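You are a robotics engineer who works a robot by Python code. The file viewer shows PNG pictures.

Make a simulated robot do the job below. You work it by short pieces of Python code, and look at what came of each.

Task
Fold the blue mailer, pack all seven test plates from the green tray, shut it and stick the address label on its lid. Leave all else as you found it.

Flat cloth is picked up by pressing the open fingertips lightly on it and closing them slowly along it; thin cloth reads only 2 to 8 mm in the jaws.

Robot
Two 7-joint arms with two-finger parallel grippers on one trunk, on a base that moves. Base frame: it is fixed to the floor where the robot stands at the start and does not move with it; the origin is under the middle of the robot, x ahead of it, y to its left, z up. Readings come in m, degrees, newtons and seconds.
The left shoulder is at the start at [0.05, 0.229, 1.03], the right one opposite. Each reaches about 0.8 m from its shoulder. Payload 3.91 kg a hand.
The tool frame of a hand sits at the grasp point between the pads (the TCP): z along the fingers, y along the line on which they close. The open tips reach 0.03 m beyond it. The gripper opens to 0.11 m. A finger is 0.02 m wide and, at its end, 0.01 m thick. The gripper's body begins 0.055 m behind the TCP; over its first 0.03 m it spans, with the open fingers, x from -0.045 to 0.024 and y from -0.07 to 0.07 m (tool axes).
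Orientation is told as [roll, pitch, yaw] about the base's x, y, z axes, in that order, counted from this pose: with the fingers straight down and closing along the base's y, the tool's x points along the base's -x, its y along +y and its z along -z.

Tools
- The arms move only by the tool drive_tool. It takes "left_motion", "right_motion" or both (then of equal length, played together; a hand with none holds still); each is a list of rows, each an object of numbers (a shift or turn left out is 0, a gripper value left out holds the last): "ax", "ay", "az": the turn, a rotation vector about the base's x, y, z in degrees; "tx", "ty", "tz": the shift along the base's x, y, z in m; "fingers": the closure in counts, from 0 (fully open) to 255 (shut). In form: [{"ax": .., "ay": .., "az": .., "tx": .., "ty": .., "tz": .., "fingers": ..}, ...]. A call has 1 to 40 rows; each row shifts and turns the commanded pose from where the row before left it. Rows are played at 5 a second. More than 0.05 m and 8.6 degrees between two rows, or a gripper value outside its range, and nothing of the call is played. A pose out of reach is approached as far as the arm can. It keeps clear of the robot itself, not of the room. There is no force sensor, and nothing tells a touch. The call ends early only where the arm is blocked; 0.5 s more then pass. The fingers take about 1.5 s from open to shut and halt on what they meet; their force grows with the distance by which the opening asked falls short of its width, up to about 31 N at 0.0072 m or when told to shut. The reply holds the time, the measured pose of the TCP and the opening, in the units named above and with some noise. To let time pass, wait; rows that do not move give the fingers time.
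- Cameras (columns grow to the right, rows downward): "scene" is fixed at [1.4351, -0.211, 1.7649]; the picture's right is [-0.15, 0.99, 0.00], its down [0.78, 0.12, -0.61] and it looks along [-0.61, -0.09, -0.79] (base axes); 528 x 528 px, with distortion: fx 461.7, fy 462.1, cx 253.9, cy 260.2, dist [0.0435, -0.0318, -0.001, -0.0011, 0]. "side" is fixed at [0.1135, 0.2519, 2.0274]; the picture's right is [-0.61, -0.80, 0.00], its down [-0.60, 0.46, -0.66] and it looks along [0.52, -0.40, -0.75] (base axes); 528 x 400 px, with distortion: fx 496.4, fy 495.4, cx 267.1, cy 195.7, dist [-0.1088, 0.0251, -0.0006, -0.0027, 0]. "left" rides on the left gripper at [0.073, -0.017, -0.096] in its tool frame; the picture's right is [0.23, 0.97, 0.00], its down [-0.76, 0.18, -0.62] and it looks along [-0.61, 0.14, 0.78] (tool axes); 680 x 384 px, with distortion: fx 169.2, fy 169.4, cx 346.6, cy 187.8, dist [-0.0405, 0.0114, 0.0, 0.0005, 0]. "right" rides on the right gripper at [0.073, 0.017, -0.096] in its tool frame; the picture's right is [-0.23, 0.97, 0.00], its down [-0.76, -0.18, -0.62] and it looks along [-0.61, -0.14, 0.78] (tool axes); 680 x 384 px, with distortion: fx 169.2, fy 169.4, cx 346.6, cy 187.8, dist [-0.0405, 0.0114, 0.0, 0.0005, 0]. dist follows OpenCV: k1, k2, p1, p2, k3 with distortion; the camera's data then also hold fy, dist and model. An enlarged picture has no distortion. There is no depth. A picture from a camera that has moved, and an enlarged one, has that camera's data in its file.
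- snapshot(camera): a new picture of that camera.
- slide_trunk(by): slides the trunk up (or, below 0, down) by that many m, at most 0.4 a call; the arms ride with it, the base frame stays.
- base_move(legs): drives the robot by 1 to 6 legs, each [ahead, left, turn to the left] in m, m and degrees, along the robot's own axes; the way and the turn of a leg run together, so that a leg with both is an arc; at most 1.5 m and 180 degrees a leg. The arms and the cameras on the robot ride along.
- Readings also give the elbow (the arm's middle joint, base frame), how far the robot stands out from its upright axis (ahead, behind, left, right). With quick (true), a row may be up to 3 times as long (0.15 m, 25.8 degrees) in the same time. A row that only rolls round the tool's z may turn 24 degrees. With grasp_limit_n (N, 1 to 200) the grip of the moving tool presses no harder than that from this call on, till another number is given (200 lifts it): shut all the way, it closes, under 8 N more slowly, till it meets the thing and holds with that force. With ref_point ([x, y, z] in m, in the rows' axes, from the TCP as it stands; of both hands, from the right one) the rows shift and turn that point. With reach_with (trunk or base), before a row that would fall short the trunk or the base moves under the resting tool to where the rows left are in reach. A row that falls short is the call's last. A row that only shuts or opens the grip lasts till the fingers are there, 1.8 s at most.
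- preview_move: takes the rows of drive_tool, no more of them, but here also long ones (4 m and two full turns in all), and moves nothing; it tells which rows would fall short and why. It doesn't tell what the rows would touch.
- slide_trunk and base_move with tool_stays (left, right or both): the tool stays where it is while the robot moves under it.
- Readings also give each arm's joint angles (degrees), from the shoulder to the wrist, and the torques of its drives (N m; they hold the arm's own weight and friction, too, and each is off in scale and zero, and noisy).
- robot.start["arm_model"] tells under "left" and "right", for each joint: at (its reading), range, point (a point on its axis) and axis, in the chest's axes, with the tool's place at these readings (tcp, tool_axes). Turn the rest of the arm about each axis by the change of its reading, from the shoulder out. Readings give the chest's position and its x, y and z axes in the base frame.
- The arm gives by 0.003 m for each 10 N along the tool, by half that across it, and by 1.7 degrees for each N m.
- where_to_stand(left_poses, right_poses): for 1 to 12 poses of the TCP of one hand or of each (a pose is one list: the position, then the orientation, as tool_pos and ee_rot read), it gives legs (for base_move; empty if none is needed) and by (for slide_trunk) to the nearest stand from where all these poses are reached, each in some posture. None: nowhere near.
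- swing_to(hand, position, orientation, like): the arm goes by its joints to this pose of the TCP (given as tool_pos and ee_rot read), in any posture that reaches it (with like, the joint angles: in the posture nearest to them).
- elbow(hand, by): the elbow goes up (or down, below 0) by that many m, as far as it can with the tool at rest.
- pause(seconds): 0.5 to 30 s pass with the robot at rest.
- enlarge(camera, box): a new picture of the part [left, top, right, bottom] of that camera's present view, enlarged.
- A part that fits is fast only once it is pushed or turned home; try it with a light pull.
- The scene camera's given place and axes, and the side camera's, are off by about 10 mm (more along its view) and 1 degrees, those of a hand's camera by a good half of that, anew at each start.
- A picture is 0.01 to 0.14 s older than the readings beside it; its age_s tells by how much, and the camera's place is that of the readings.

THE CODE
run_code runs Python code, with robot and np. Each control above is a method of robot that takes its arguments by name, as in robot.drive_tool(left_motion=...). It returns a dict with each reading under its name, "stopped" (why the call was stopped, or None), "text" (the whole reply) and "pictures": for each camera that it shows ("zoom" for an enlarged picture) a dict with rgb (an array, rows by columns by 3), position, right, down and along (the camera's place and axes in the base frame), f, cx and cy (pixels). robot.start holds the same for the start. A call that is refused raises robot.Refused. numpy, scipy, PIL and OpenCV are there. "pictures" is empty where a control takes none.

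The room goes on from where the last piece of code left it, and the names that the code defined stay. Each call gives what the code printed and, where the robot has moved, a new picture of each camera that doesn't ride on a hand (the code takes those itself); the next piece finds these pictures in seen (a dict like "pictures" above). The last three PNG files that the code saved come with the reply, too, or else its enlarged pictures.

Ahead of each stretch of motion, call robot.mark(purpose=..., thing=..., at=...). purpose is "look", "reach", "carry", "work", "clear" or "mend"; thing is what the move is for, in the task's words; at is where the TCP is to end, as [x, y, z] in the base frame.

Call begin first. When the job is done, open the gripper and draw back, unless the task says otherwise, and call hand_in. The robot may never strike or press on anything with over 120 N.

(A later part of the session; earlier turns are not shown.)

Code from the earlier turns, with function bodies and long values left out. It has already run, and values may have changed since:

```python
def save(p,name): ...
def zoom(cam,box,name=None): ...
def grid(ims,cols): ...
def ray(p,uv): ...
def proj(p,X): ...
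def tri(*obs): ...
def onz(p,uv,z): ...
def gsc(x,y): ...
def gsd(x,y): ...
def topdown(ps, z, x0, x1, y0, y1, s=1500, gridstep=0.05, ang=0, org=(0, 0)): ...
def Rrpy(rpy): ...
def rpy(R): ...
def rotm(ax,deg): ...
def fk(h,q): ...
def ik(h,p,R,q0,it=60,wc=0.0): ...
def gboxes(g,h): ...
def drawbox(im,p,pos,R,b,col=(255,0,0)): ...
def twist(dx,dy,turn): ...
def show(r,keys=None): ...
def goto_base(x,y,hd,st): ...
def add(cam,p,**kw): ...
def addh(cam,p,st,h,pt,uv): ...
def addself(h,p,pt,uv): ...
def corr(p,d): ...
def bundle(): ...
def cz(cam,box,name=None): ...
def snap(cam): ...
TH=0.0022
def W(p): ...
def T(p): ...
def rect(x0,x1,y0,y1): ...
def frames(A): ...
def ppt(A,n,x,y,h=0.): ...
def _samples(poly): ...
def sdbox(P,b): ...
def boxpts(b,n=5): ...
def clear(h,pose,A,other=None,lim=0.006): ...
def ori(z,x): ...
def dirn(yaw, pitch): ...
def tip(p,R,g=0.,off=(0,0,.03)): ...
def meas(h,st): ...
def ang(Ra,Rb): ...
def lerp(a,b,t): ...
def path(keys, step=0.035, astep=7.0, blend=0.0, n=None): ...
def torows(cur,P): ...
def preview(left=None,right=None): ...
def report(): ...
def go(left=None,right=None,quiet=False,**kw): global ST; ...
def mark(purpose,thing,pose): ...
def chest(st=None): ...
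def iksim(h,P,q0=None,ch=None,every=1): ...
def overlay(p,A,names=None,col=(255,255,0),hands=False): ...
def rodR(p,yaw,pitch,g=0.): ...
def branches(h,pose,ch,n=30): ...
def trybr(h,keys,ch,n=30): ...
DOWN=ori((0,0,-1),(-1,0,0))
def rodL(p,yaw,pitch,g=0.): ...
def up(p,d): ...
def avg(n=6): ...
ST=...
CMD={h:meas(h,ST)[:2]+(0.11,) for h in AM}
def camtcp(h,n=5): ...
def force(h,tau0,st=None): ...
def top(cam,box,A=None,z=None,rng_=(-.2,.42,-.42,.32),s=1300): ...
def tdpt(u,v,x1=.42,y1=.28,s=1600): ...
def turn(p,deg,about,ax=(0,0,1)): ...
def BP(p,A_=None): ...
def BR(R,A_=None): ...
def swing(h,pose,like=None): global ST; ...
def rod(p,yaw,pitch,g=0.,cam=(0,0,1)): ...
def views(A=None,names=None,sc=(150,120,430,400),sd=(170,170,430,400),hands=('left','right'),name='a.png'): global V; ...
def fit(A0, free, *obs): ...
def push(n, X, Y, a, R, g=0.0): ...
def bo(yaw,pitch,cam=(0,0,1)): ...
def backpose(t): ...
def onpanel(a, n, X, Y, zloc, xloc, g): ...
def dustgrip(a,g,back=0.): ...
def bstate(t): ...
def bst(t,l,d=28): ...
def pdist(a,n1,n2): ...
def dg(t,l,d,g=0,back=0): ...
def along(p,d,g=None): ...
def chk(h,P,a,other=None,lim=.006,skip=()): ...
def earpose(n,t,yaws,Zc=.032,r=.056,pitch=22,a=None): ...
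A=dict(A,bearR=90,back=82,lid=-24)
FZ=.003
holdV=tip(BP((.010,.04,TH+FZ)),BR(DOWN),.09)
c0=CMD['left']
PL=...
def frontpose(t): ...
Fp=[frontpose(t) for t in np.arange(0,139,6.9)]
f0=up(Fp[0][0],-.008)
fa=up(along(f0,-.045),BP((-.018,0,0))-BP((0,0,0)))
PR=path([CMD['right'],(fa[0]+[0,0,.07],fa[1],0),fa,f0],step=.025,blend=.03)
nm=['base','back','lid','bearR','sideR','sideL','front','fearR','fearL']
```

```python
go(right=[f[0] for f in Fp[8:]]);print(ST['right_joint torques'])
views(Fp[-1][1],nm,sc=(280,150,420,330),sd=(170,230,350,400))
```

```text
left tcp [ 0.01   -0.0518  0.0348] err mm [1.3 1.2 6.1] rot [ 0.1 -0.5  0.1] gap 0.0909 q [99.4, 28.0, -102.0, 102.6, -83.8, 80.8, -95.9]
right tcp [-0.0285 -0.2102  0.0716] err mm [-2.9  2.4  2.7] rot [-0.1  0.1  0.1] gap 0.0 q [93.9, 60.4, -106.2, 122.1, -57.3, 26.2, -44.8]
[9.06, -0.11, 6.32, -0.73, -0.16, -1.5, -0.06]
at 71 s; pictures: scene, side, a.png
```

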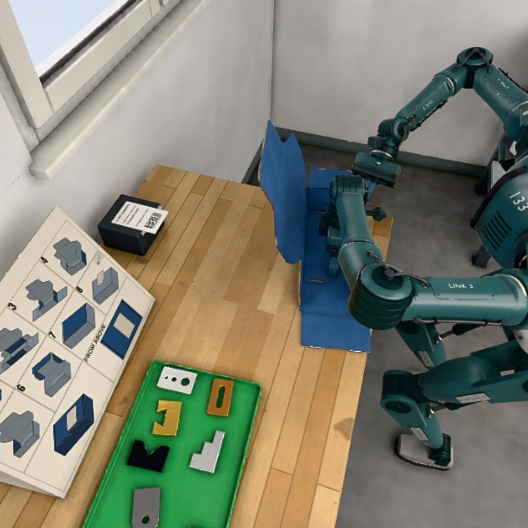

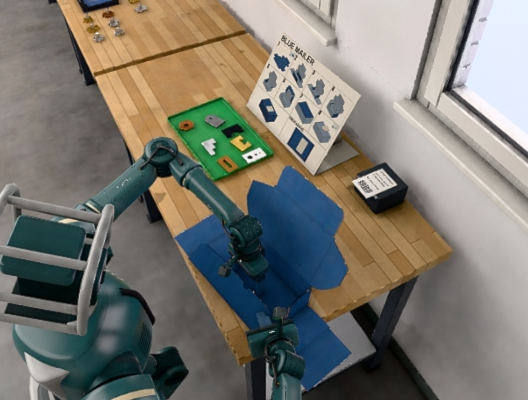

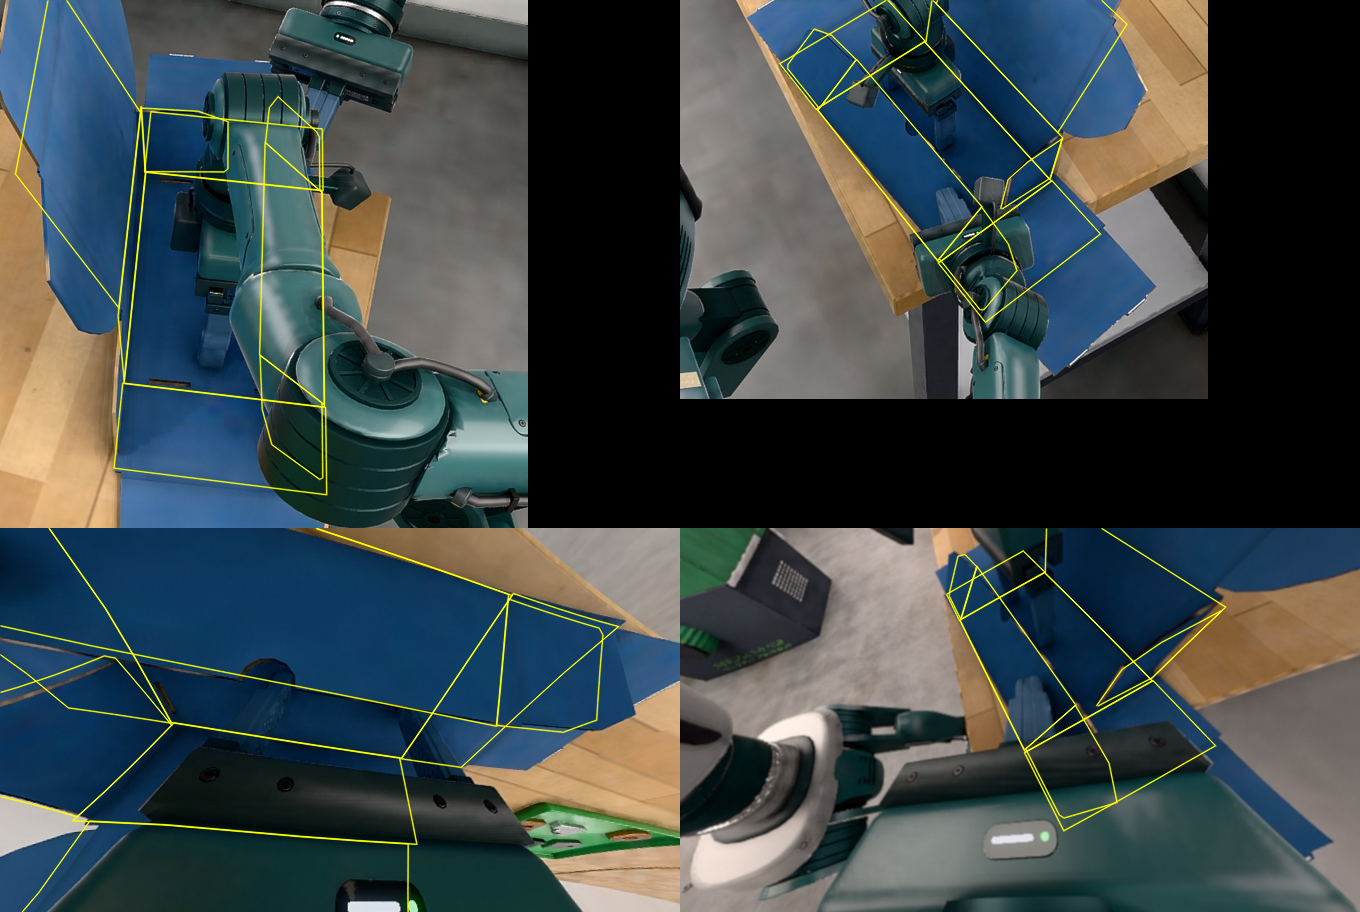

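```python
A=dict(A,front=88,lid=-20)
E=[earpose('fearR',t,[80,90,112]) for t in [-14]+list(np.arange(2,139,8.5))]
e0=E[0][0]
P0=path([CMD['right'],frontpose(110)[0],up(frontpose(82)[0],[0,-.01,0]),up(e0,[-.008,0,.0])],step=.018,blend=.015)
chk('right',P0[-4:],A);chk('right',[e[0] for e in E],[e[1] for e in E],holdV);preview(right=P0+[e[0] for e in E])
mark('reach','blue mailer right front ear',P0[-1])
go(right=P0)
views(A,nm,sc=(280,150,420,330),sd=(170,230,350,400))
```

```text
right 4 rows; closest {}
right 18 rows; closest {'tip+:fearR': (-1.9, 0), 'fing+:fearR': (3.6, 0), 'tip-:fearR': (0.6, 13)}
right 27 every row is in reach
left tcp [ 0.01   -0.0518  0.0348] err mm [1.3 1.2 6.1] rot [ 0.1 -0.5  0.1] gap 0.0907 q [99.5, 28.0, -102.0, 102.7, -83.8, 80.8, -95.9]
right tcp [-0.0805 -0.3053  0.0429] err mm [-1.   2.  -0.6] rot [ 0.3 -0.1  0.3] gap 0.0 q [67.8, 78.4, -88.5, 118.2, -29.2, 46.9, -91.4]
at 73 s; pictures: scene, side, a.png
```

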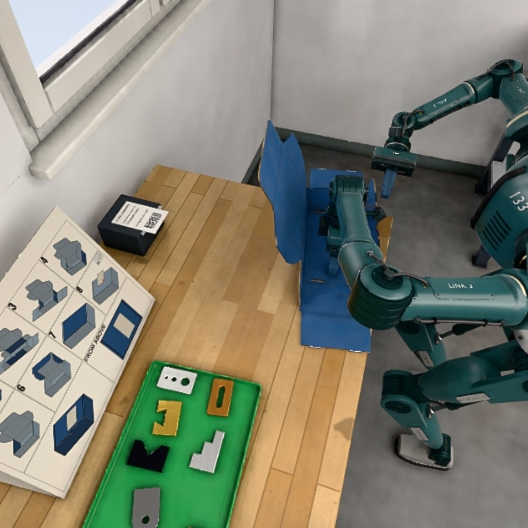

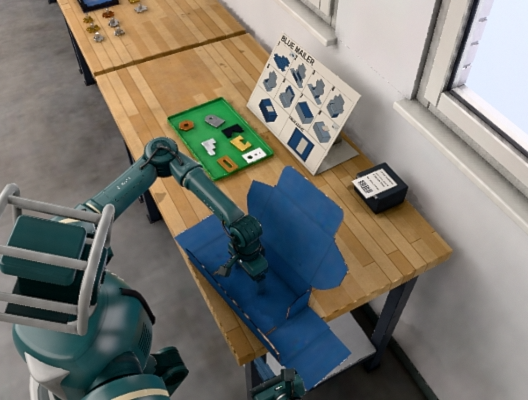

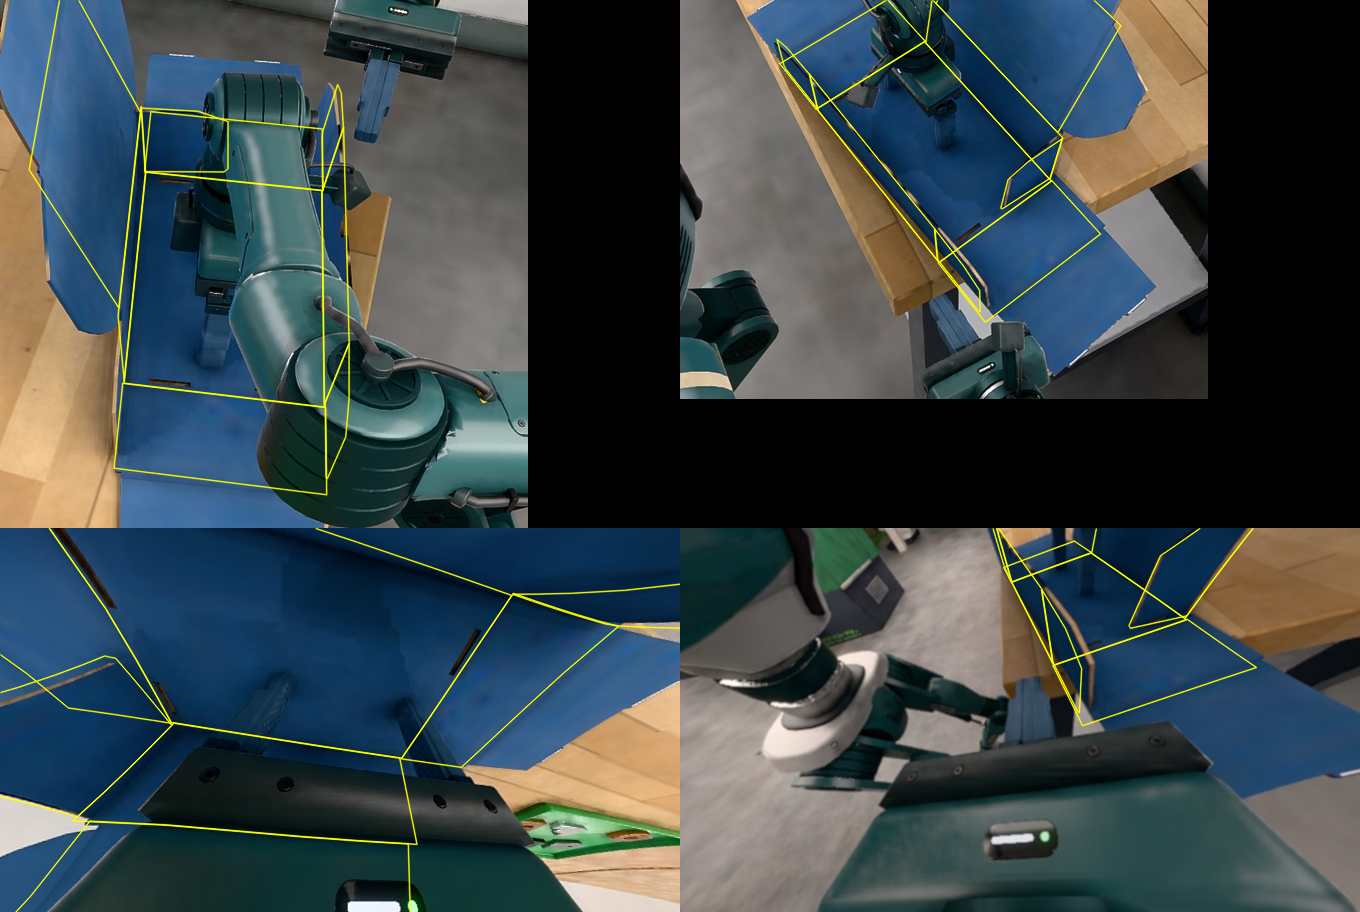

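```python
A=dict(A,front=89.5,x=A['x']+.001,y=A['y']-.001)
E=[earpose('fearR',t,[80,90,112]) for t in list(np.arange(2,139,8.5))]
mark('work','blue mailer right front ear',E[-1][0])
go(right=path([CMD['right'],E[0][0]],step=.012)+[e[0] for e in E[1:]])
a=cz('side',[230,280,330,355]);aa=E[-1][1]
r1=rod((-.02,-.20,.06),95,22)
mark('clear','blue mailer right front ear',r1)
go(right=path([CMD['right'],along(CMD['right'],-.045),r1],step=.025,blend=.02))
A=dict(A,fearR=90)
b=cz('side',[230,275,350,365]);c=cz('right',[300,0,560,160]);d=cz('scene',[280,160,390,270])
nm=['base','back','bearR','sideR','front','fearR','innerR']
save(grid([overlay(a,aa,nm),overlay(b,A,nm),overlay(c,A,nm),overlay(d,A,nm)],2),'a.png')
```

```text
left tcp [ 0.01   -0.0519  0.0348] err mm [1.3 1.1 6.1] rot [ 0.  -0.3  0. ] gap 0.0907 q [99.4, 28.0, -102.1, 102.7, -83.8, 80.8, -95.9]
right tcp [-0.0007 -0.2068  0.0466] err mm [1.1 0.3 1.9] rot [ 0.  -0.2 -0.1] gap 0.0 q [76.4, 40.1, -89.7, 82.9, -29.8, 75.7, -95.0]
left tcp [ 0.0099 -0.0518  0.0348] err mm [1.2 1.2 6.1] rot [ 0.  -0.3  0. ] gap 0.0907 q [100.1, 27.9, -102.8, 102.7, -83.3, 80.2, -96.0]
right tcp [ 0.0257 -0.3217  0.0726] err mm [-0.   0.9  1.4] rot [-0.1 -0.1  0.1] gap 0.0 q [78.7, 56.7, -89.0, 83.8, -25.9, 75.9, -94.2]
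at 78 s; pictures: scene, side, a.png
```

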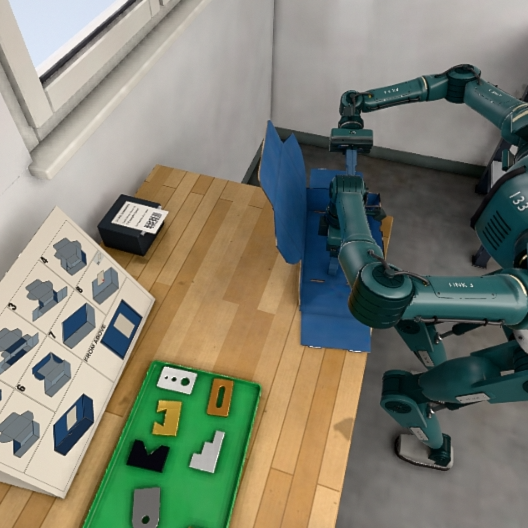

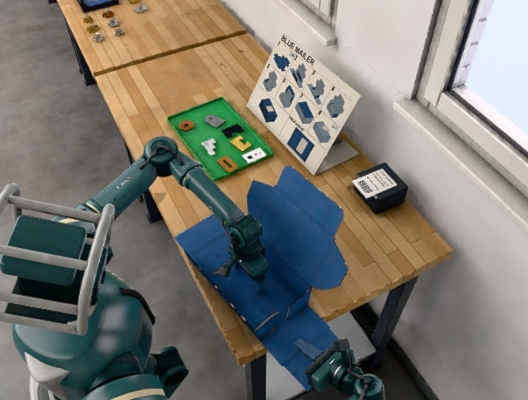

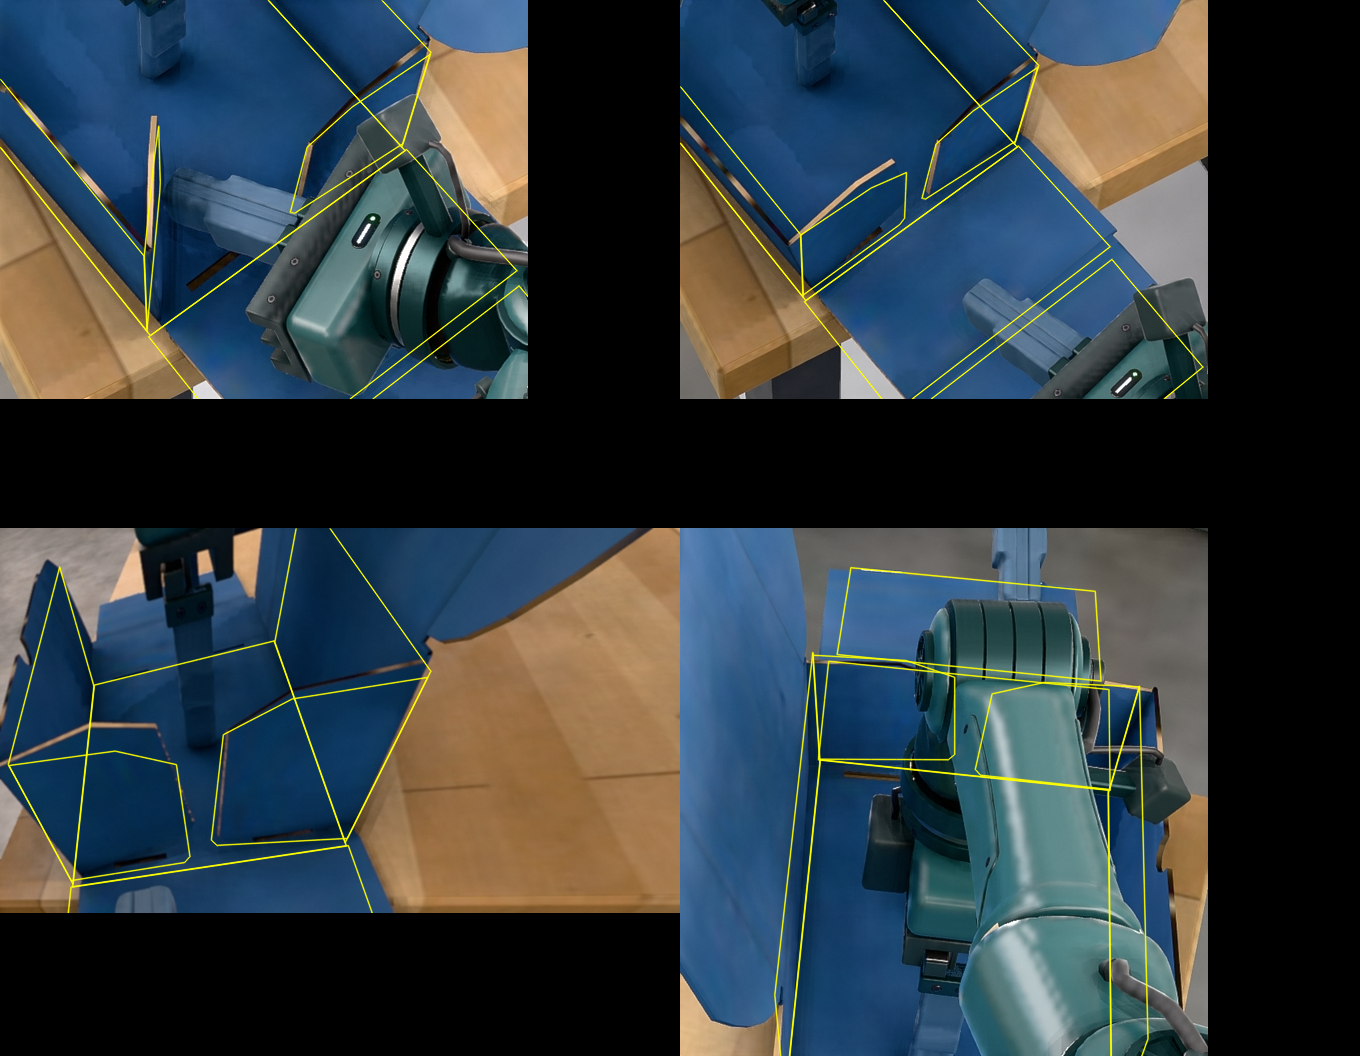

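```python
e=cz('scene',[290,270,390,370]);f=snap('left')
A=fit(A,['x','y','yaw','front','back','fearR','bearR'],(b,dict(fwR=(110,243),feR=(214,161),beR=(256,143),beR0=(247,196),bwR=(355,58),swRB=(437,232),cRB=(342,140))),
 (c,dict(feR=(155,198),feR0=(195,298),beR=(226,204),beR0=(219,310),bwR=(428,132),fwL=(48,32))),(d,dict(inRB=(149,42),sRB=(189,248),fwR=(476,161),bwR=(127,132))),(f,dict(sLB=(465,125))))
nm=['base','back','bearR','sideR','front','fearR','innerR','sideL','innerL','bearL','fearL']
save(grid([overlay(b,A,nm),overlay(e,A,nm),overlay(c,A,nm),overlay(f,A,nm)],2),'a.png')
```

```text
{'x': 0.008, 'y': -0.0925, 'yaw': 11.2, 'front': 79.7, 'back': 85.0, 'fearR': 94.5, 'bearR': 90.3} rms 16.5 {'cRB': [-2.0, -4.6], 'feR0': [-2.4, 3.5], 'fwL': [-5.7, 11.6], 'sRB': [3.6, 1.4], 'sLB': [-52.5, 82.3]}
at 78 s; pictures: a.png
```

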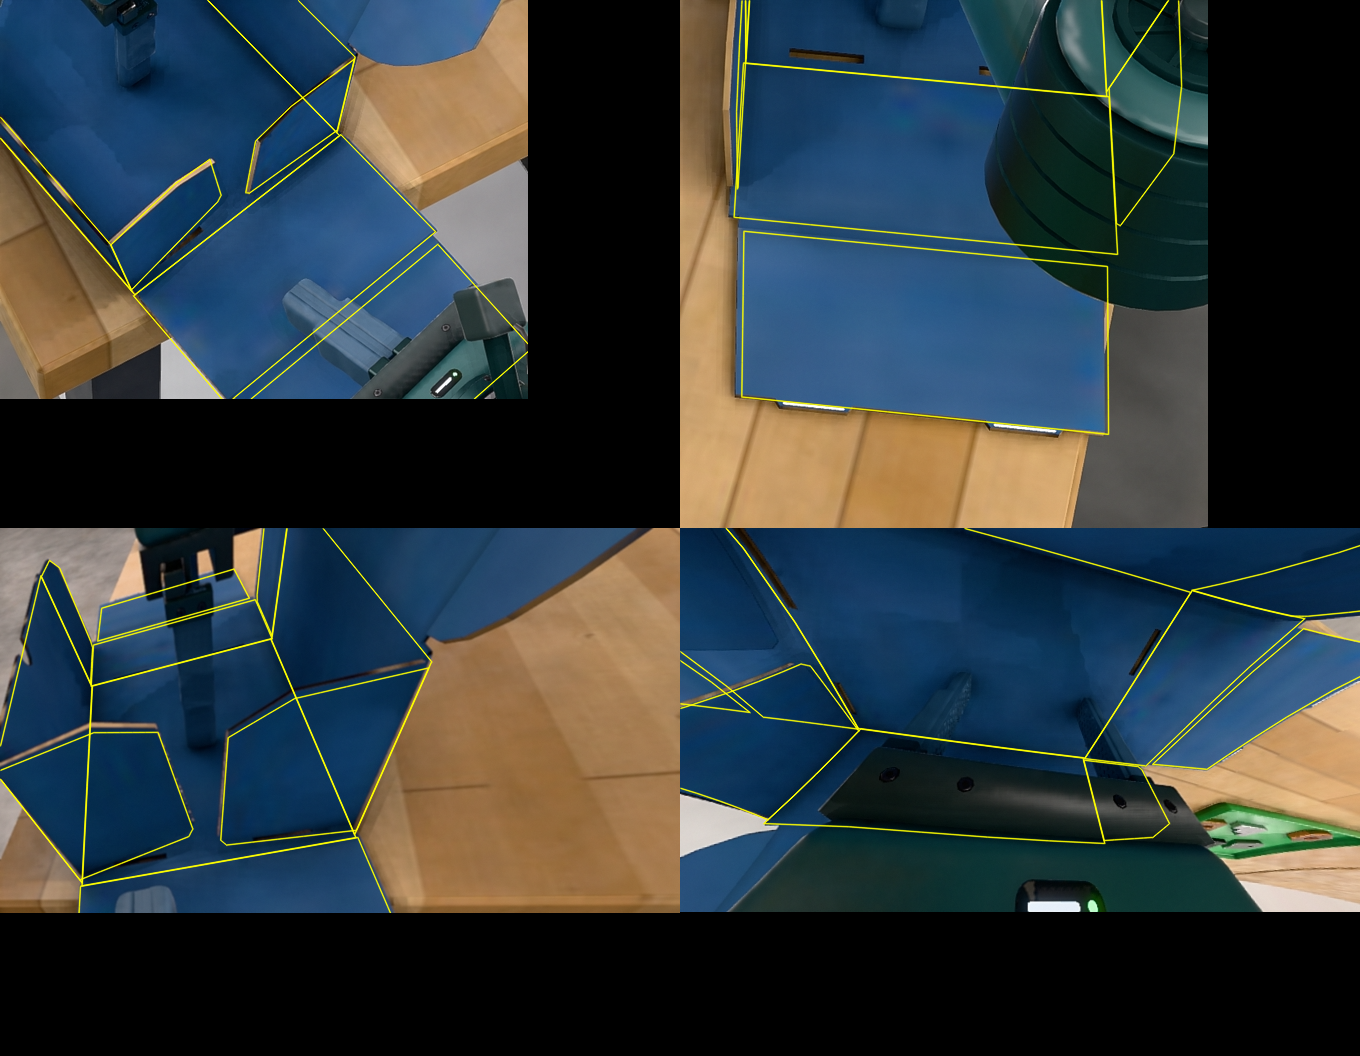

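```python
A=fit(A,['x','y','yaw','front','back','fearR','bearR'],(b,dict(fwR=(110,243),feR=(214,161),beR=(256,143),beR0=(247,196),bwR=(355,58),swRB=(437,232))),
 (c,dict(feR=(155,198),feR0=(195,298),beR=(226,204),beR0=(219,310),bwR=(428,132))),(d,dict(inRB=(149,42),sRB=(189,248),fwR=(476,161),bwR=(127,132))),(f,dict(sLF=(465,125))),(e,dict(sLB=(146,55),inLB=(54,397),inLF=(428,433))))
def sidepose(s,ref,yz,p,g,X0=-.015,cam=1,dz=.002):
    # s: -1 right, +1 left; y inward from the side crease; ref 'in'/'out': pad corner of the inner/outer fingertip at yz
    d=np.array([np.cos(np.radians(p)),-np.sin(np.radians(p))]);n=np.array([-d[1],d[0]])
    c=np.array(yz)+n*g/2*(1 if ref=='out' else -1)
    return tip(BP((X0,s*(.1215-c[0]),c[1]+TH/2+dz)),BR(ori((0,-s*d[0],d[1]),(cam,0,0))),g)
def sidestate(s,th,psi):
    n='L' if s>0 else 'R';return dict(A,**{'side'+n:th,'strip'+n:psi/2,'inner'+n:psi/2})
def raise_path(s,t0=-7):
    P=[]
    for t in np.linspace(t0,101,15):
        P.append(sidepose(s,'in',(-.127*np.cos(np.radians(t)),.127*np.sin(np.radians(t))-np.interp(t,[0,60,101],[.012,.006,0])),np.interp(t,[0,101],[0,22]),.07))
    return P
ROLL=[(.060,22,.070),(.060,35,.070),(.060,50,.068),(.059,63,.066),(.055,74,.064),(.046,82,.060),(.036,87,.052),(.028,89,.040),(.023,90,.026),(.020,90,.016)]
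def roll_path(s,gapw=.0026): return [sidepose(s,'out',(-gapw,z),p,g) for z,p,g in ROLL]
def psi_of(z,p,g):
    q=np.array([-.0026+g*np.sin(np.radians(p)),z+g*np.cos(np.radians(p))])
    for psi in np.arange(0,181):
        H=np.array([.0065*np.sin(np.radians(psi/2)),.082+.0065*np.cos(np.radians(psi/2))]);m=np.array([-np.cos(np.radians(psi)),np.sin(np.radians(psi))])
        if (q-H)@m>=TH/2: return psi,np.linalg.norm(q-H)
print([psi_of(*r_) for r_ in ROLL])
RP=raise_path(-1);RO=path([RP[-1]]+roll_path(-1),step=.008,astep=6)
s0=RP[0];s1=along(s0,-.06)
P0=path([CMD['right'],(s1[0]+[0,-.01,.105],lerp(CMD['right'],s1,.6)[1],.04),s1,s0],step=.03,astep=9,blend=.03)
Lm=meas('left',ST)
chk('right',P0,A,lim=.012);chk('right',roll_path(-1),[sidestate(-1,90,psi_of(*r_)[0]) for r_ in ROLL],Lm,lim=.01);chk('right',RP,A,Lm,lim=.015,skip=('innerR',))
chk('left',[Lm]*len(ROLL),[sidestate(-1,90,psi_of(*r_)[0]) for r_ in ROLL],skip=('base','table'),lim=.02)
preview(right=P0+RP+RO);iksim('right',P0+RP+RO,every=5);
```

```text
{'x': 0.0092, 'y': -0.0922, 'yaw': 11.2, 'front': 78.3, 'back': 85.8, 'fearR': 93.6, 'bearR': 90.7} rms 1.5 {'beR0': [3.0, 2.5]}
[(np.int64(33), np.float64(0.0426490158179537)), (np.int64(52), np.float64(0.04554465427269793)), (np.int64(72), np.float64(0.04854297824219012)), (np.int64(89), np.float64(0.05170292375632934)), (np.int64(106), np.float64(0.05534429911389677)), (np.int64(123), np.float64(0.05964250646142288)), (np.int64(138), np.float64(0.06286135701974854)), (np.int64(152), np.float64(0.06306821716339522)), (np.int64(166), np.float64(0.062147817717619486)), (np.int64(175), np.float64(0.06266524575884867))]
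right 12 rows; closest {'fing-:innerR': (10.4, 11)}
right 10 rows; closest {'tip+:fearR': (7.8, 7), 'tip+:sideR': (1.5, 0), 'tip-:innerR': (0.7, 9), 'tip+:stripR': (6.9, 5), 'fing+:sideR': (1.5, 8), 'fing+:stripR': (1.5, 8), 'fing+:fearR': (8.1, 9), 'fing+:innerR': (8.0, 8), 'fing-:innerR': (3.3, 9), 'tip-:fearR': (5.1, 9), 'fing-:fearR': (5.1, 9), 'fing-:stripR': (5.8, 9)}
right 15 rows; closest {'tip+:stripR': (14.1, 7), 'tip+:fearR': (7.7, 14), 'tip+:bearR': (14.7, 14)}
left 10 rows; closest {'fing-:innerR': (19.0, 3), 'blk-:innerR': (15.7, 3)}
right 40 every row is in reach
0 [ 77  56 -88  78 -24  82 -89] err 0.0000 margin 33 elbow [-0.2  -0.6   0.19]
5 [ 71  47 -87  44 -16 107 -58] err 0.0000 margin 8 elbow [-0.17 -0.57  0.16]
10 [ 57  35 -84  28 -11 108 -31] err 0.0000 margin 7 elbow [-0.16 -0.52  0.09]
15 [ 60  48 -79  57 -15  92 -21] err 0.0000 margin 23 elbow [-0.19 -0.57  0.12]
20 [ 67  55 -77  78 -22  78  -6] err 0.0000 margin 37 elbow [-0.21 -0.6   0.16]
25 [ 73  52 -76  92 -33  66  10] err 0.0000 margin 49 elbow [-0.19 -0.59  0.17]
30 [ 86  46 -82  99 -55  67  33] err 0.0000 margin 45 elbow [-0.16 -0.57  0.21]
35 [ 98  34 -91 100 -72  78  52] err 0.0000 margin 37 elbow [-0.12 -0.51  0.26]
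40 [ 101   26 -100   99  -80   83   59] err 0.0000 margin 32 elbow [-0.1  -0.48  0.28]
42 [ 101   27 -101   99  -81   83   58] err 0.0000 margin 32 elbow [-0.11 -0.48  0.28]
at 78 s; pictures: scene, side
```

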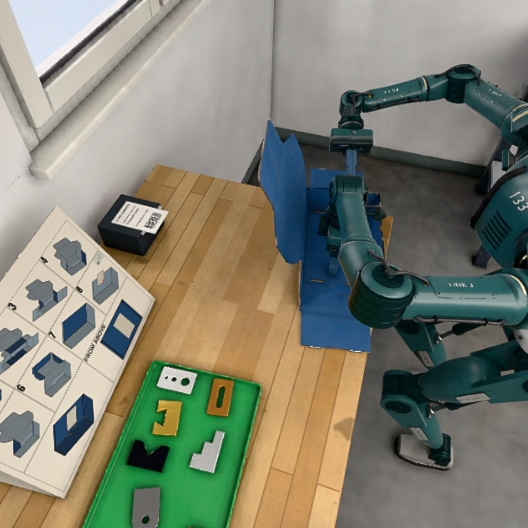

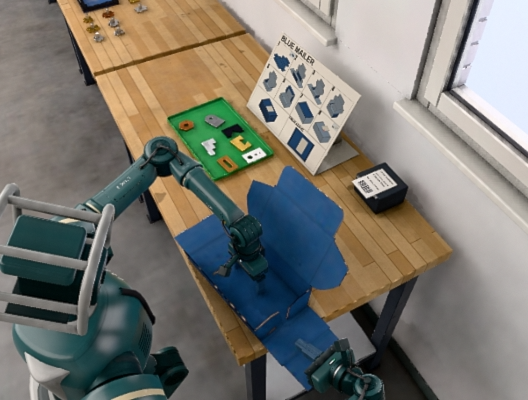

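```python
def qgap(P,g0):
    # no changes of the opening under 3.5 mm between rows
    out=[];last=g0;gend=P[-1][2]
    for p in P:
        g=p[2]
        if abs(g-gend)<.0035 and abs(last-gend)>=.0035: g=gend
        if abs(g-last)>=.0035: last=g
        out.append((p[0],p[1],last))
    return out
mark('reach','blue mailer right side wall',RP[0])
go(right=qgap(P0,0),quiet=True)
mark('work','blue mailer right side wall',RP[-1])
go(right=RP[1:]);print(ST['right_joint torques'])
nm=['base','back','bearR','sideR','front','fearR','innerR']
views(sidestate(-1,90,33),nm,sc=(280,130,420,290),sd=(220,250,370,380))
```

```text
Traceback (most recent call last):
  File "code47", line 12, in <module>
    go(right=qgap(P0,0),quiet=True)
    ~~^^^^^^^^^^^^^^^^^^^^^^^^^^^^^
  File "code15", line 106, in go
    ST=robot.drive_tool(**{h+'_motion':torows(CMD[h],P[i:i+40]) for h,P in Ps.items()},**kw)
Refused: row 1 steps farther than a row can; nothing moved
at 78 s; pictures: scene, side
```

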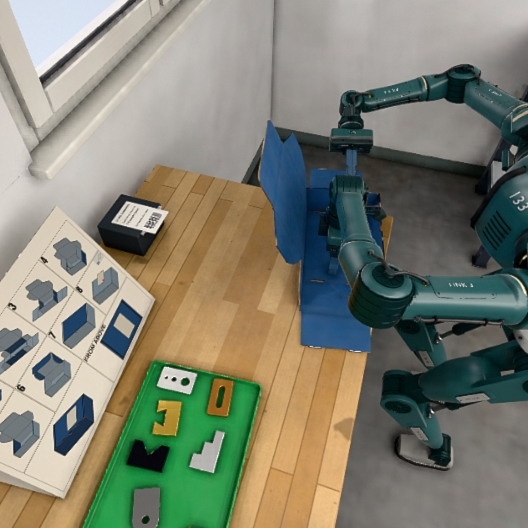

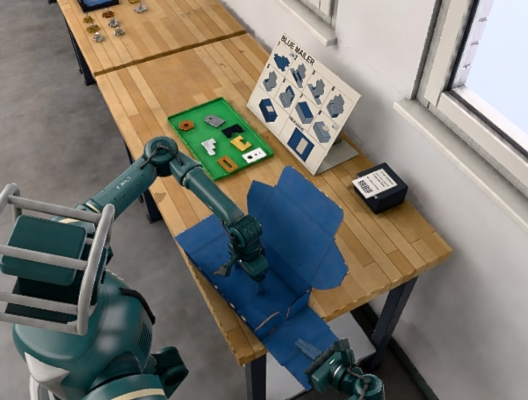

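```python
P0=path([CMD['right'],(s1[0]+[0,-.01,.105],lerp(CMD['right'],s1,.6)[1],.04),s1,s0],step=.03,astep=8,blend=.03)
chk('right',P0,A,lim=.012)
mark('reach','blue mailer right side wall',RP[0])
go(right=qgap(P0,0),quiet=True)
mark('work','blue mailer right side wall',RP[-1])
go(right=RP[1:]);print(ST['right_joint torques'])
nm=['base','back','bearR','sideR','front','fearR','innerR']
views(sidestate(-1,90,33),nm,sc=(280,130,420,290),sd=(220,250,370,380))
```

```text
right 14 rows; closest {'fing-:innerR': (10.4, 13)}
left tcp [ 0.0098 -0.0519  0.0348] err mm [1.1 1.  6.1] rot [ 0.2 -0.4 -0.2] gap 0.0907 q [99.4, 27.8, -103.3, 102.7, -84.1, 79.5, -96.0]
right tcp [ 0.0208 -0.231   0.1093] err mm [-0.4 -0.3  2.7] rot [ 0.4 -0.1 -0.2] gap 0.0711 q [91.3, 50.9, -102.2, 94.0, -18.5, 57.5, 0.1]
[10.6, -1.08, 6.1, 0.84, 0.3, 0.04, -0.04]
at 85 s; pictures: scene, side, a.png
```

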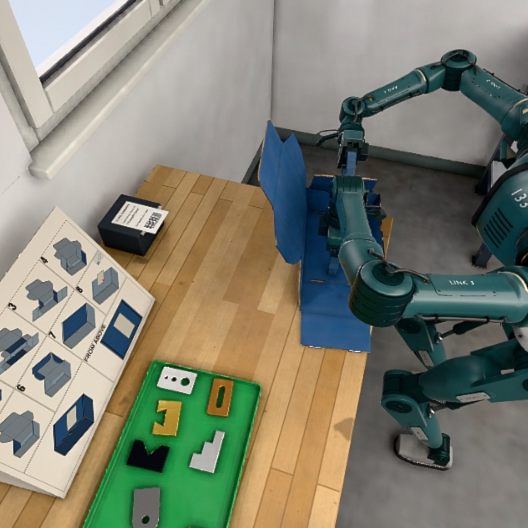

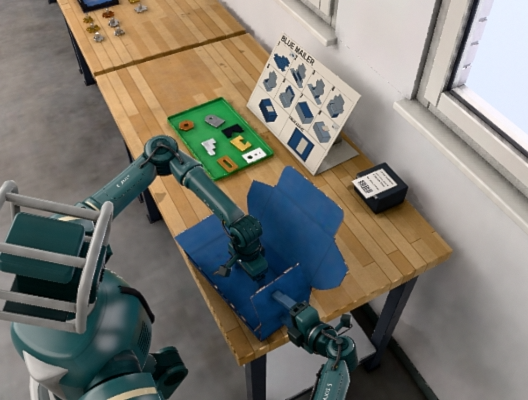

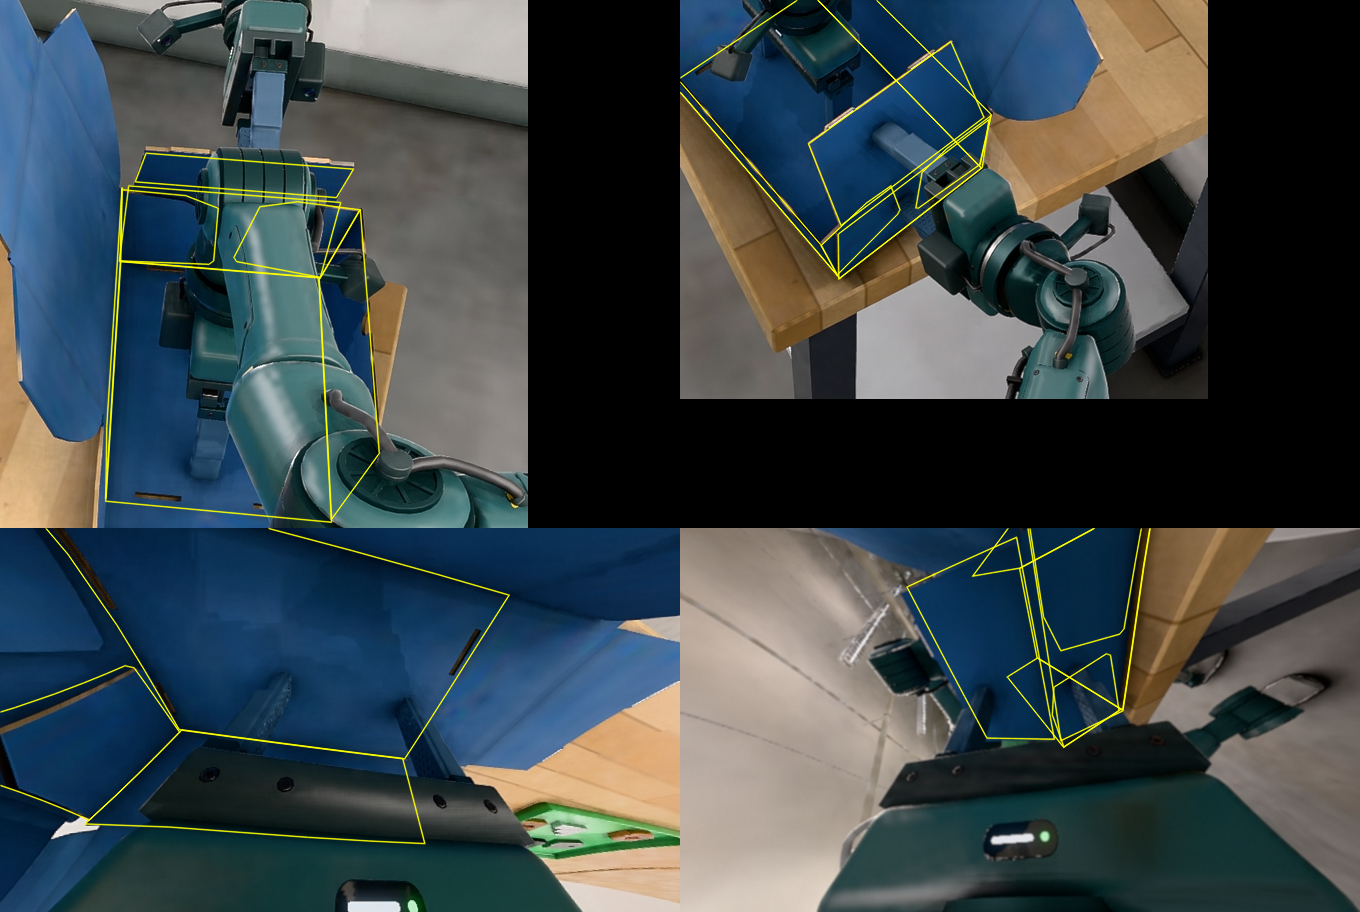

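```python
ROLL=[(.060,22,.070),(.060,29,.070),(.060,36,.070),(.060,43,.070),(.060,50,.070),(.060,57,.070),(.059,63,.066),(.057,69,.066),(.055,74,.066),(.051,78,.062),(.046,82,.062),(.041,85,.057),(.036,87,.052),(.032,88,.046),(.028,89,.040),(.025,90,.033),(.023,90,.026),(.021,90,.020),(.020,90,.015)]
RO=roll_path(-1)
mark('work','blue mailer right roll-over flap',RO[-1])
go(right=RO[:13]);print(ST['right_joint torques'])
aa=sidestate(-1,90,138)
views(aa,nm,sc=(290,150,400,260),sd=(230,260,350,370))
a=cz('right',[230,0,530,200]);b=cz('left',[0,40,280,300]);save(grid([a['rgb'],b['rgb'],overlay(a,aa,nm),overlay(b,aa,nm)],2),'b.png')
```

```text
left tcp [ 0.0096 -0.0519  0.0349] err mm [0.9 1.  6.2] rot [ 0.1 -0.7 -0.2] gap 0.0907 q [99.3, 27.7, -103.4, 102.5, -84.3, 79.4, -96.0]
right tcp [ 0.0126 -0.1906  0.0862] err mm [-1.1  2.3 15.8] rot [ 1.1 -0.5  0.1] gap 0.0542 q [125.0, 17.5, -127.4, 99.0, -54.9, 60.3, 48.6]
[0.47, -4.03, -2.85, 1.16, -1.02, -0.61, 0.09]
at 88 s; pictures: scene, side, a.png, b.png
```

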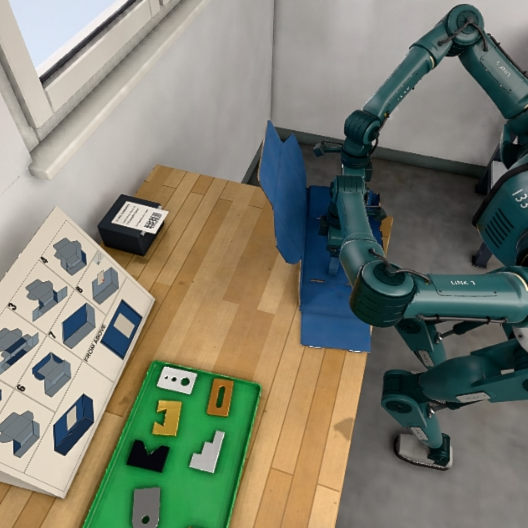

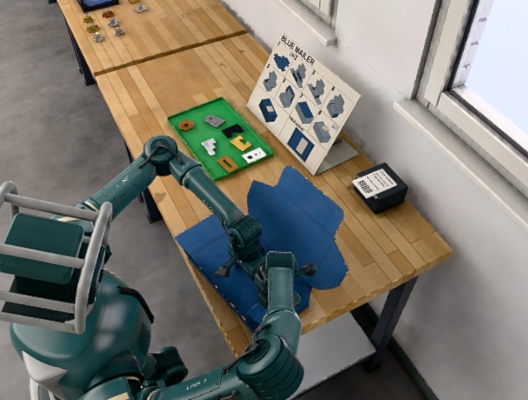

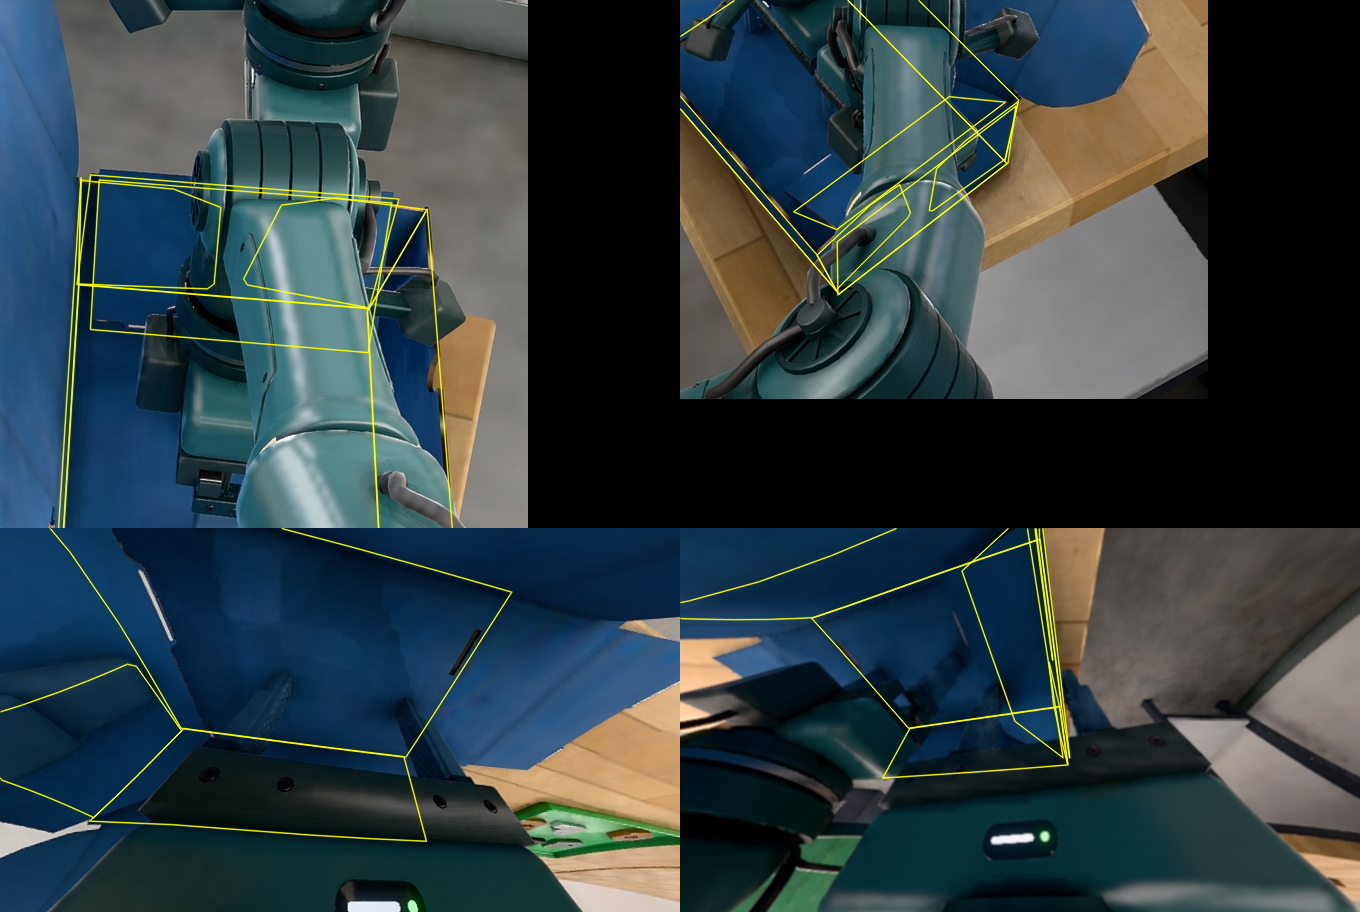

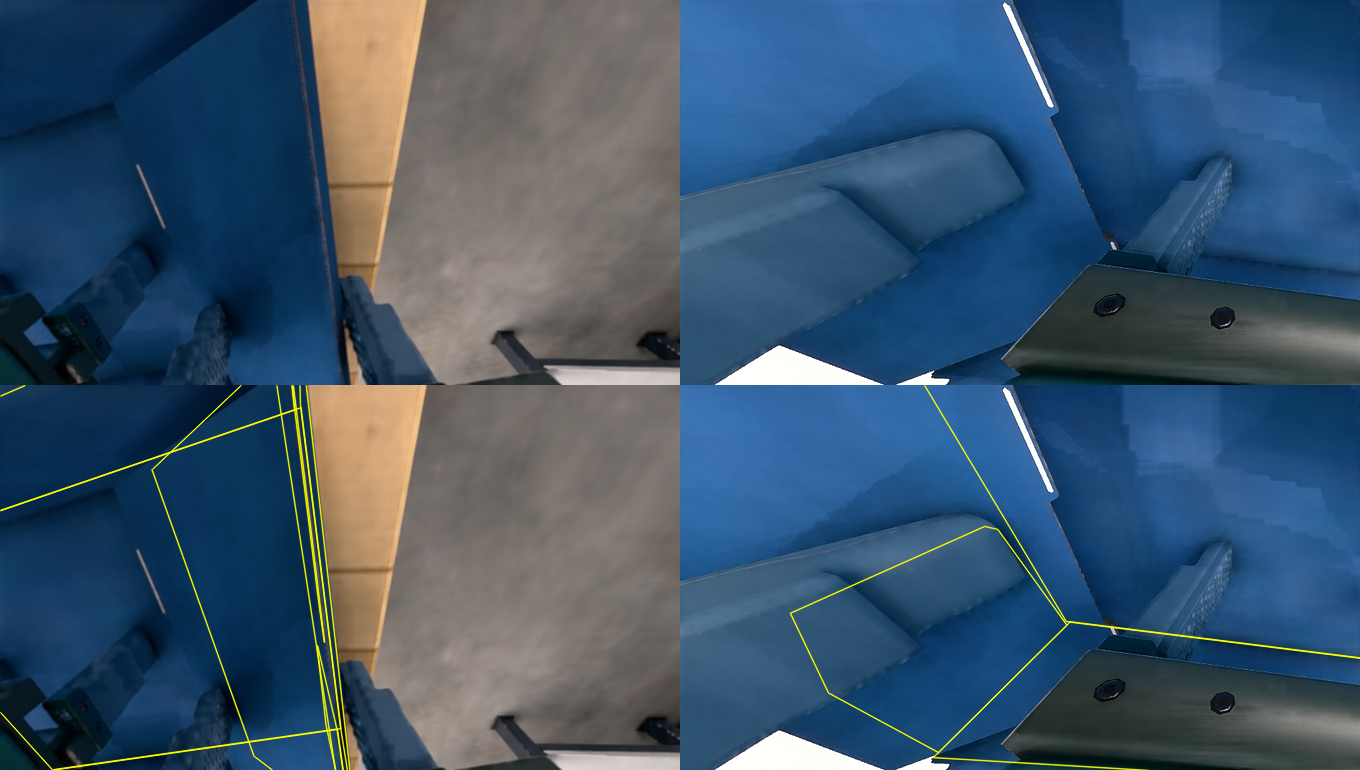

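```python
J0=[cz('right',[250,0,460,140]),cz('scene',[295,170,345,220]),cz('side',[235,295,295,345]),cz('scene',[345,175,395,225])]
mark('mend','blue mailer right roll-over flap',RO[8])
go(right=[up(RO[12],.008),up(RO[12],.016)]);print(ST['right_joint torques'])
J1=[cz('right',[250,0,460,140]),cz('scene',[295,170,345,220]),cz('side',[235,295,295,345]),cz('scene',[345,175,395,225])]
save(grid([z['rgb'] for z in J0],2),'a.png');save(grid([z['rgb'] for z in J1],2),'b.png')
```

```text
left tcp [ 0.0097 -0.0519  0.0348] err mm [1.  1.  6.1] rot [ 0.1 -0.3  0. ] gap 0.0907 q [99.5, 27.8, -103.2, 102.7, -83.9, 79.7, -96.0]
right tcp [ 0.0116 -0.1909  0.0859] err mm [-2.2  2.  -0.5] rot [ 0.4 -0.1 -0. ] gap 0.0535 q [125.2, 17.3, -127.4, 99.1, -54.8, 61.0, 48.9]
[13.51, -0.84, 5.96, -2.45, 0.22, -0.08, 0.0]
at 89 s; pictures: scene, side, a.png, b.png
```

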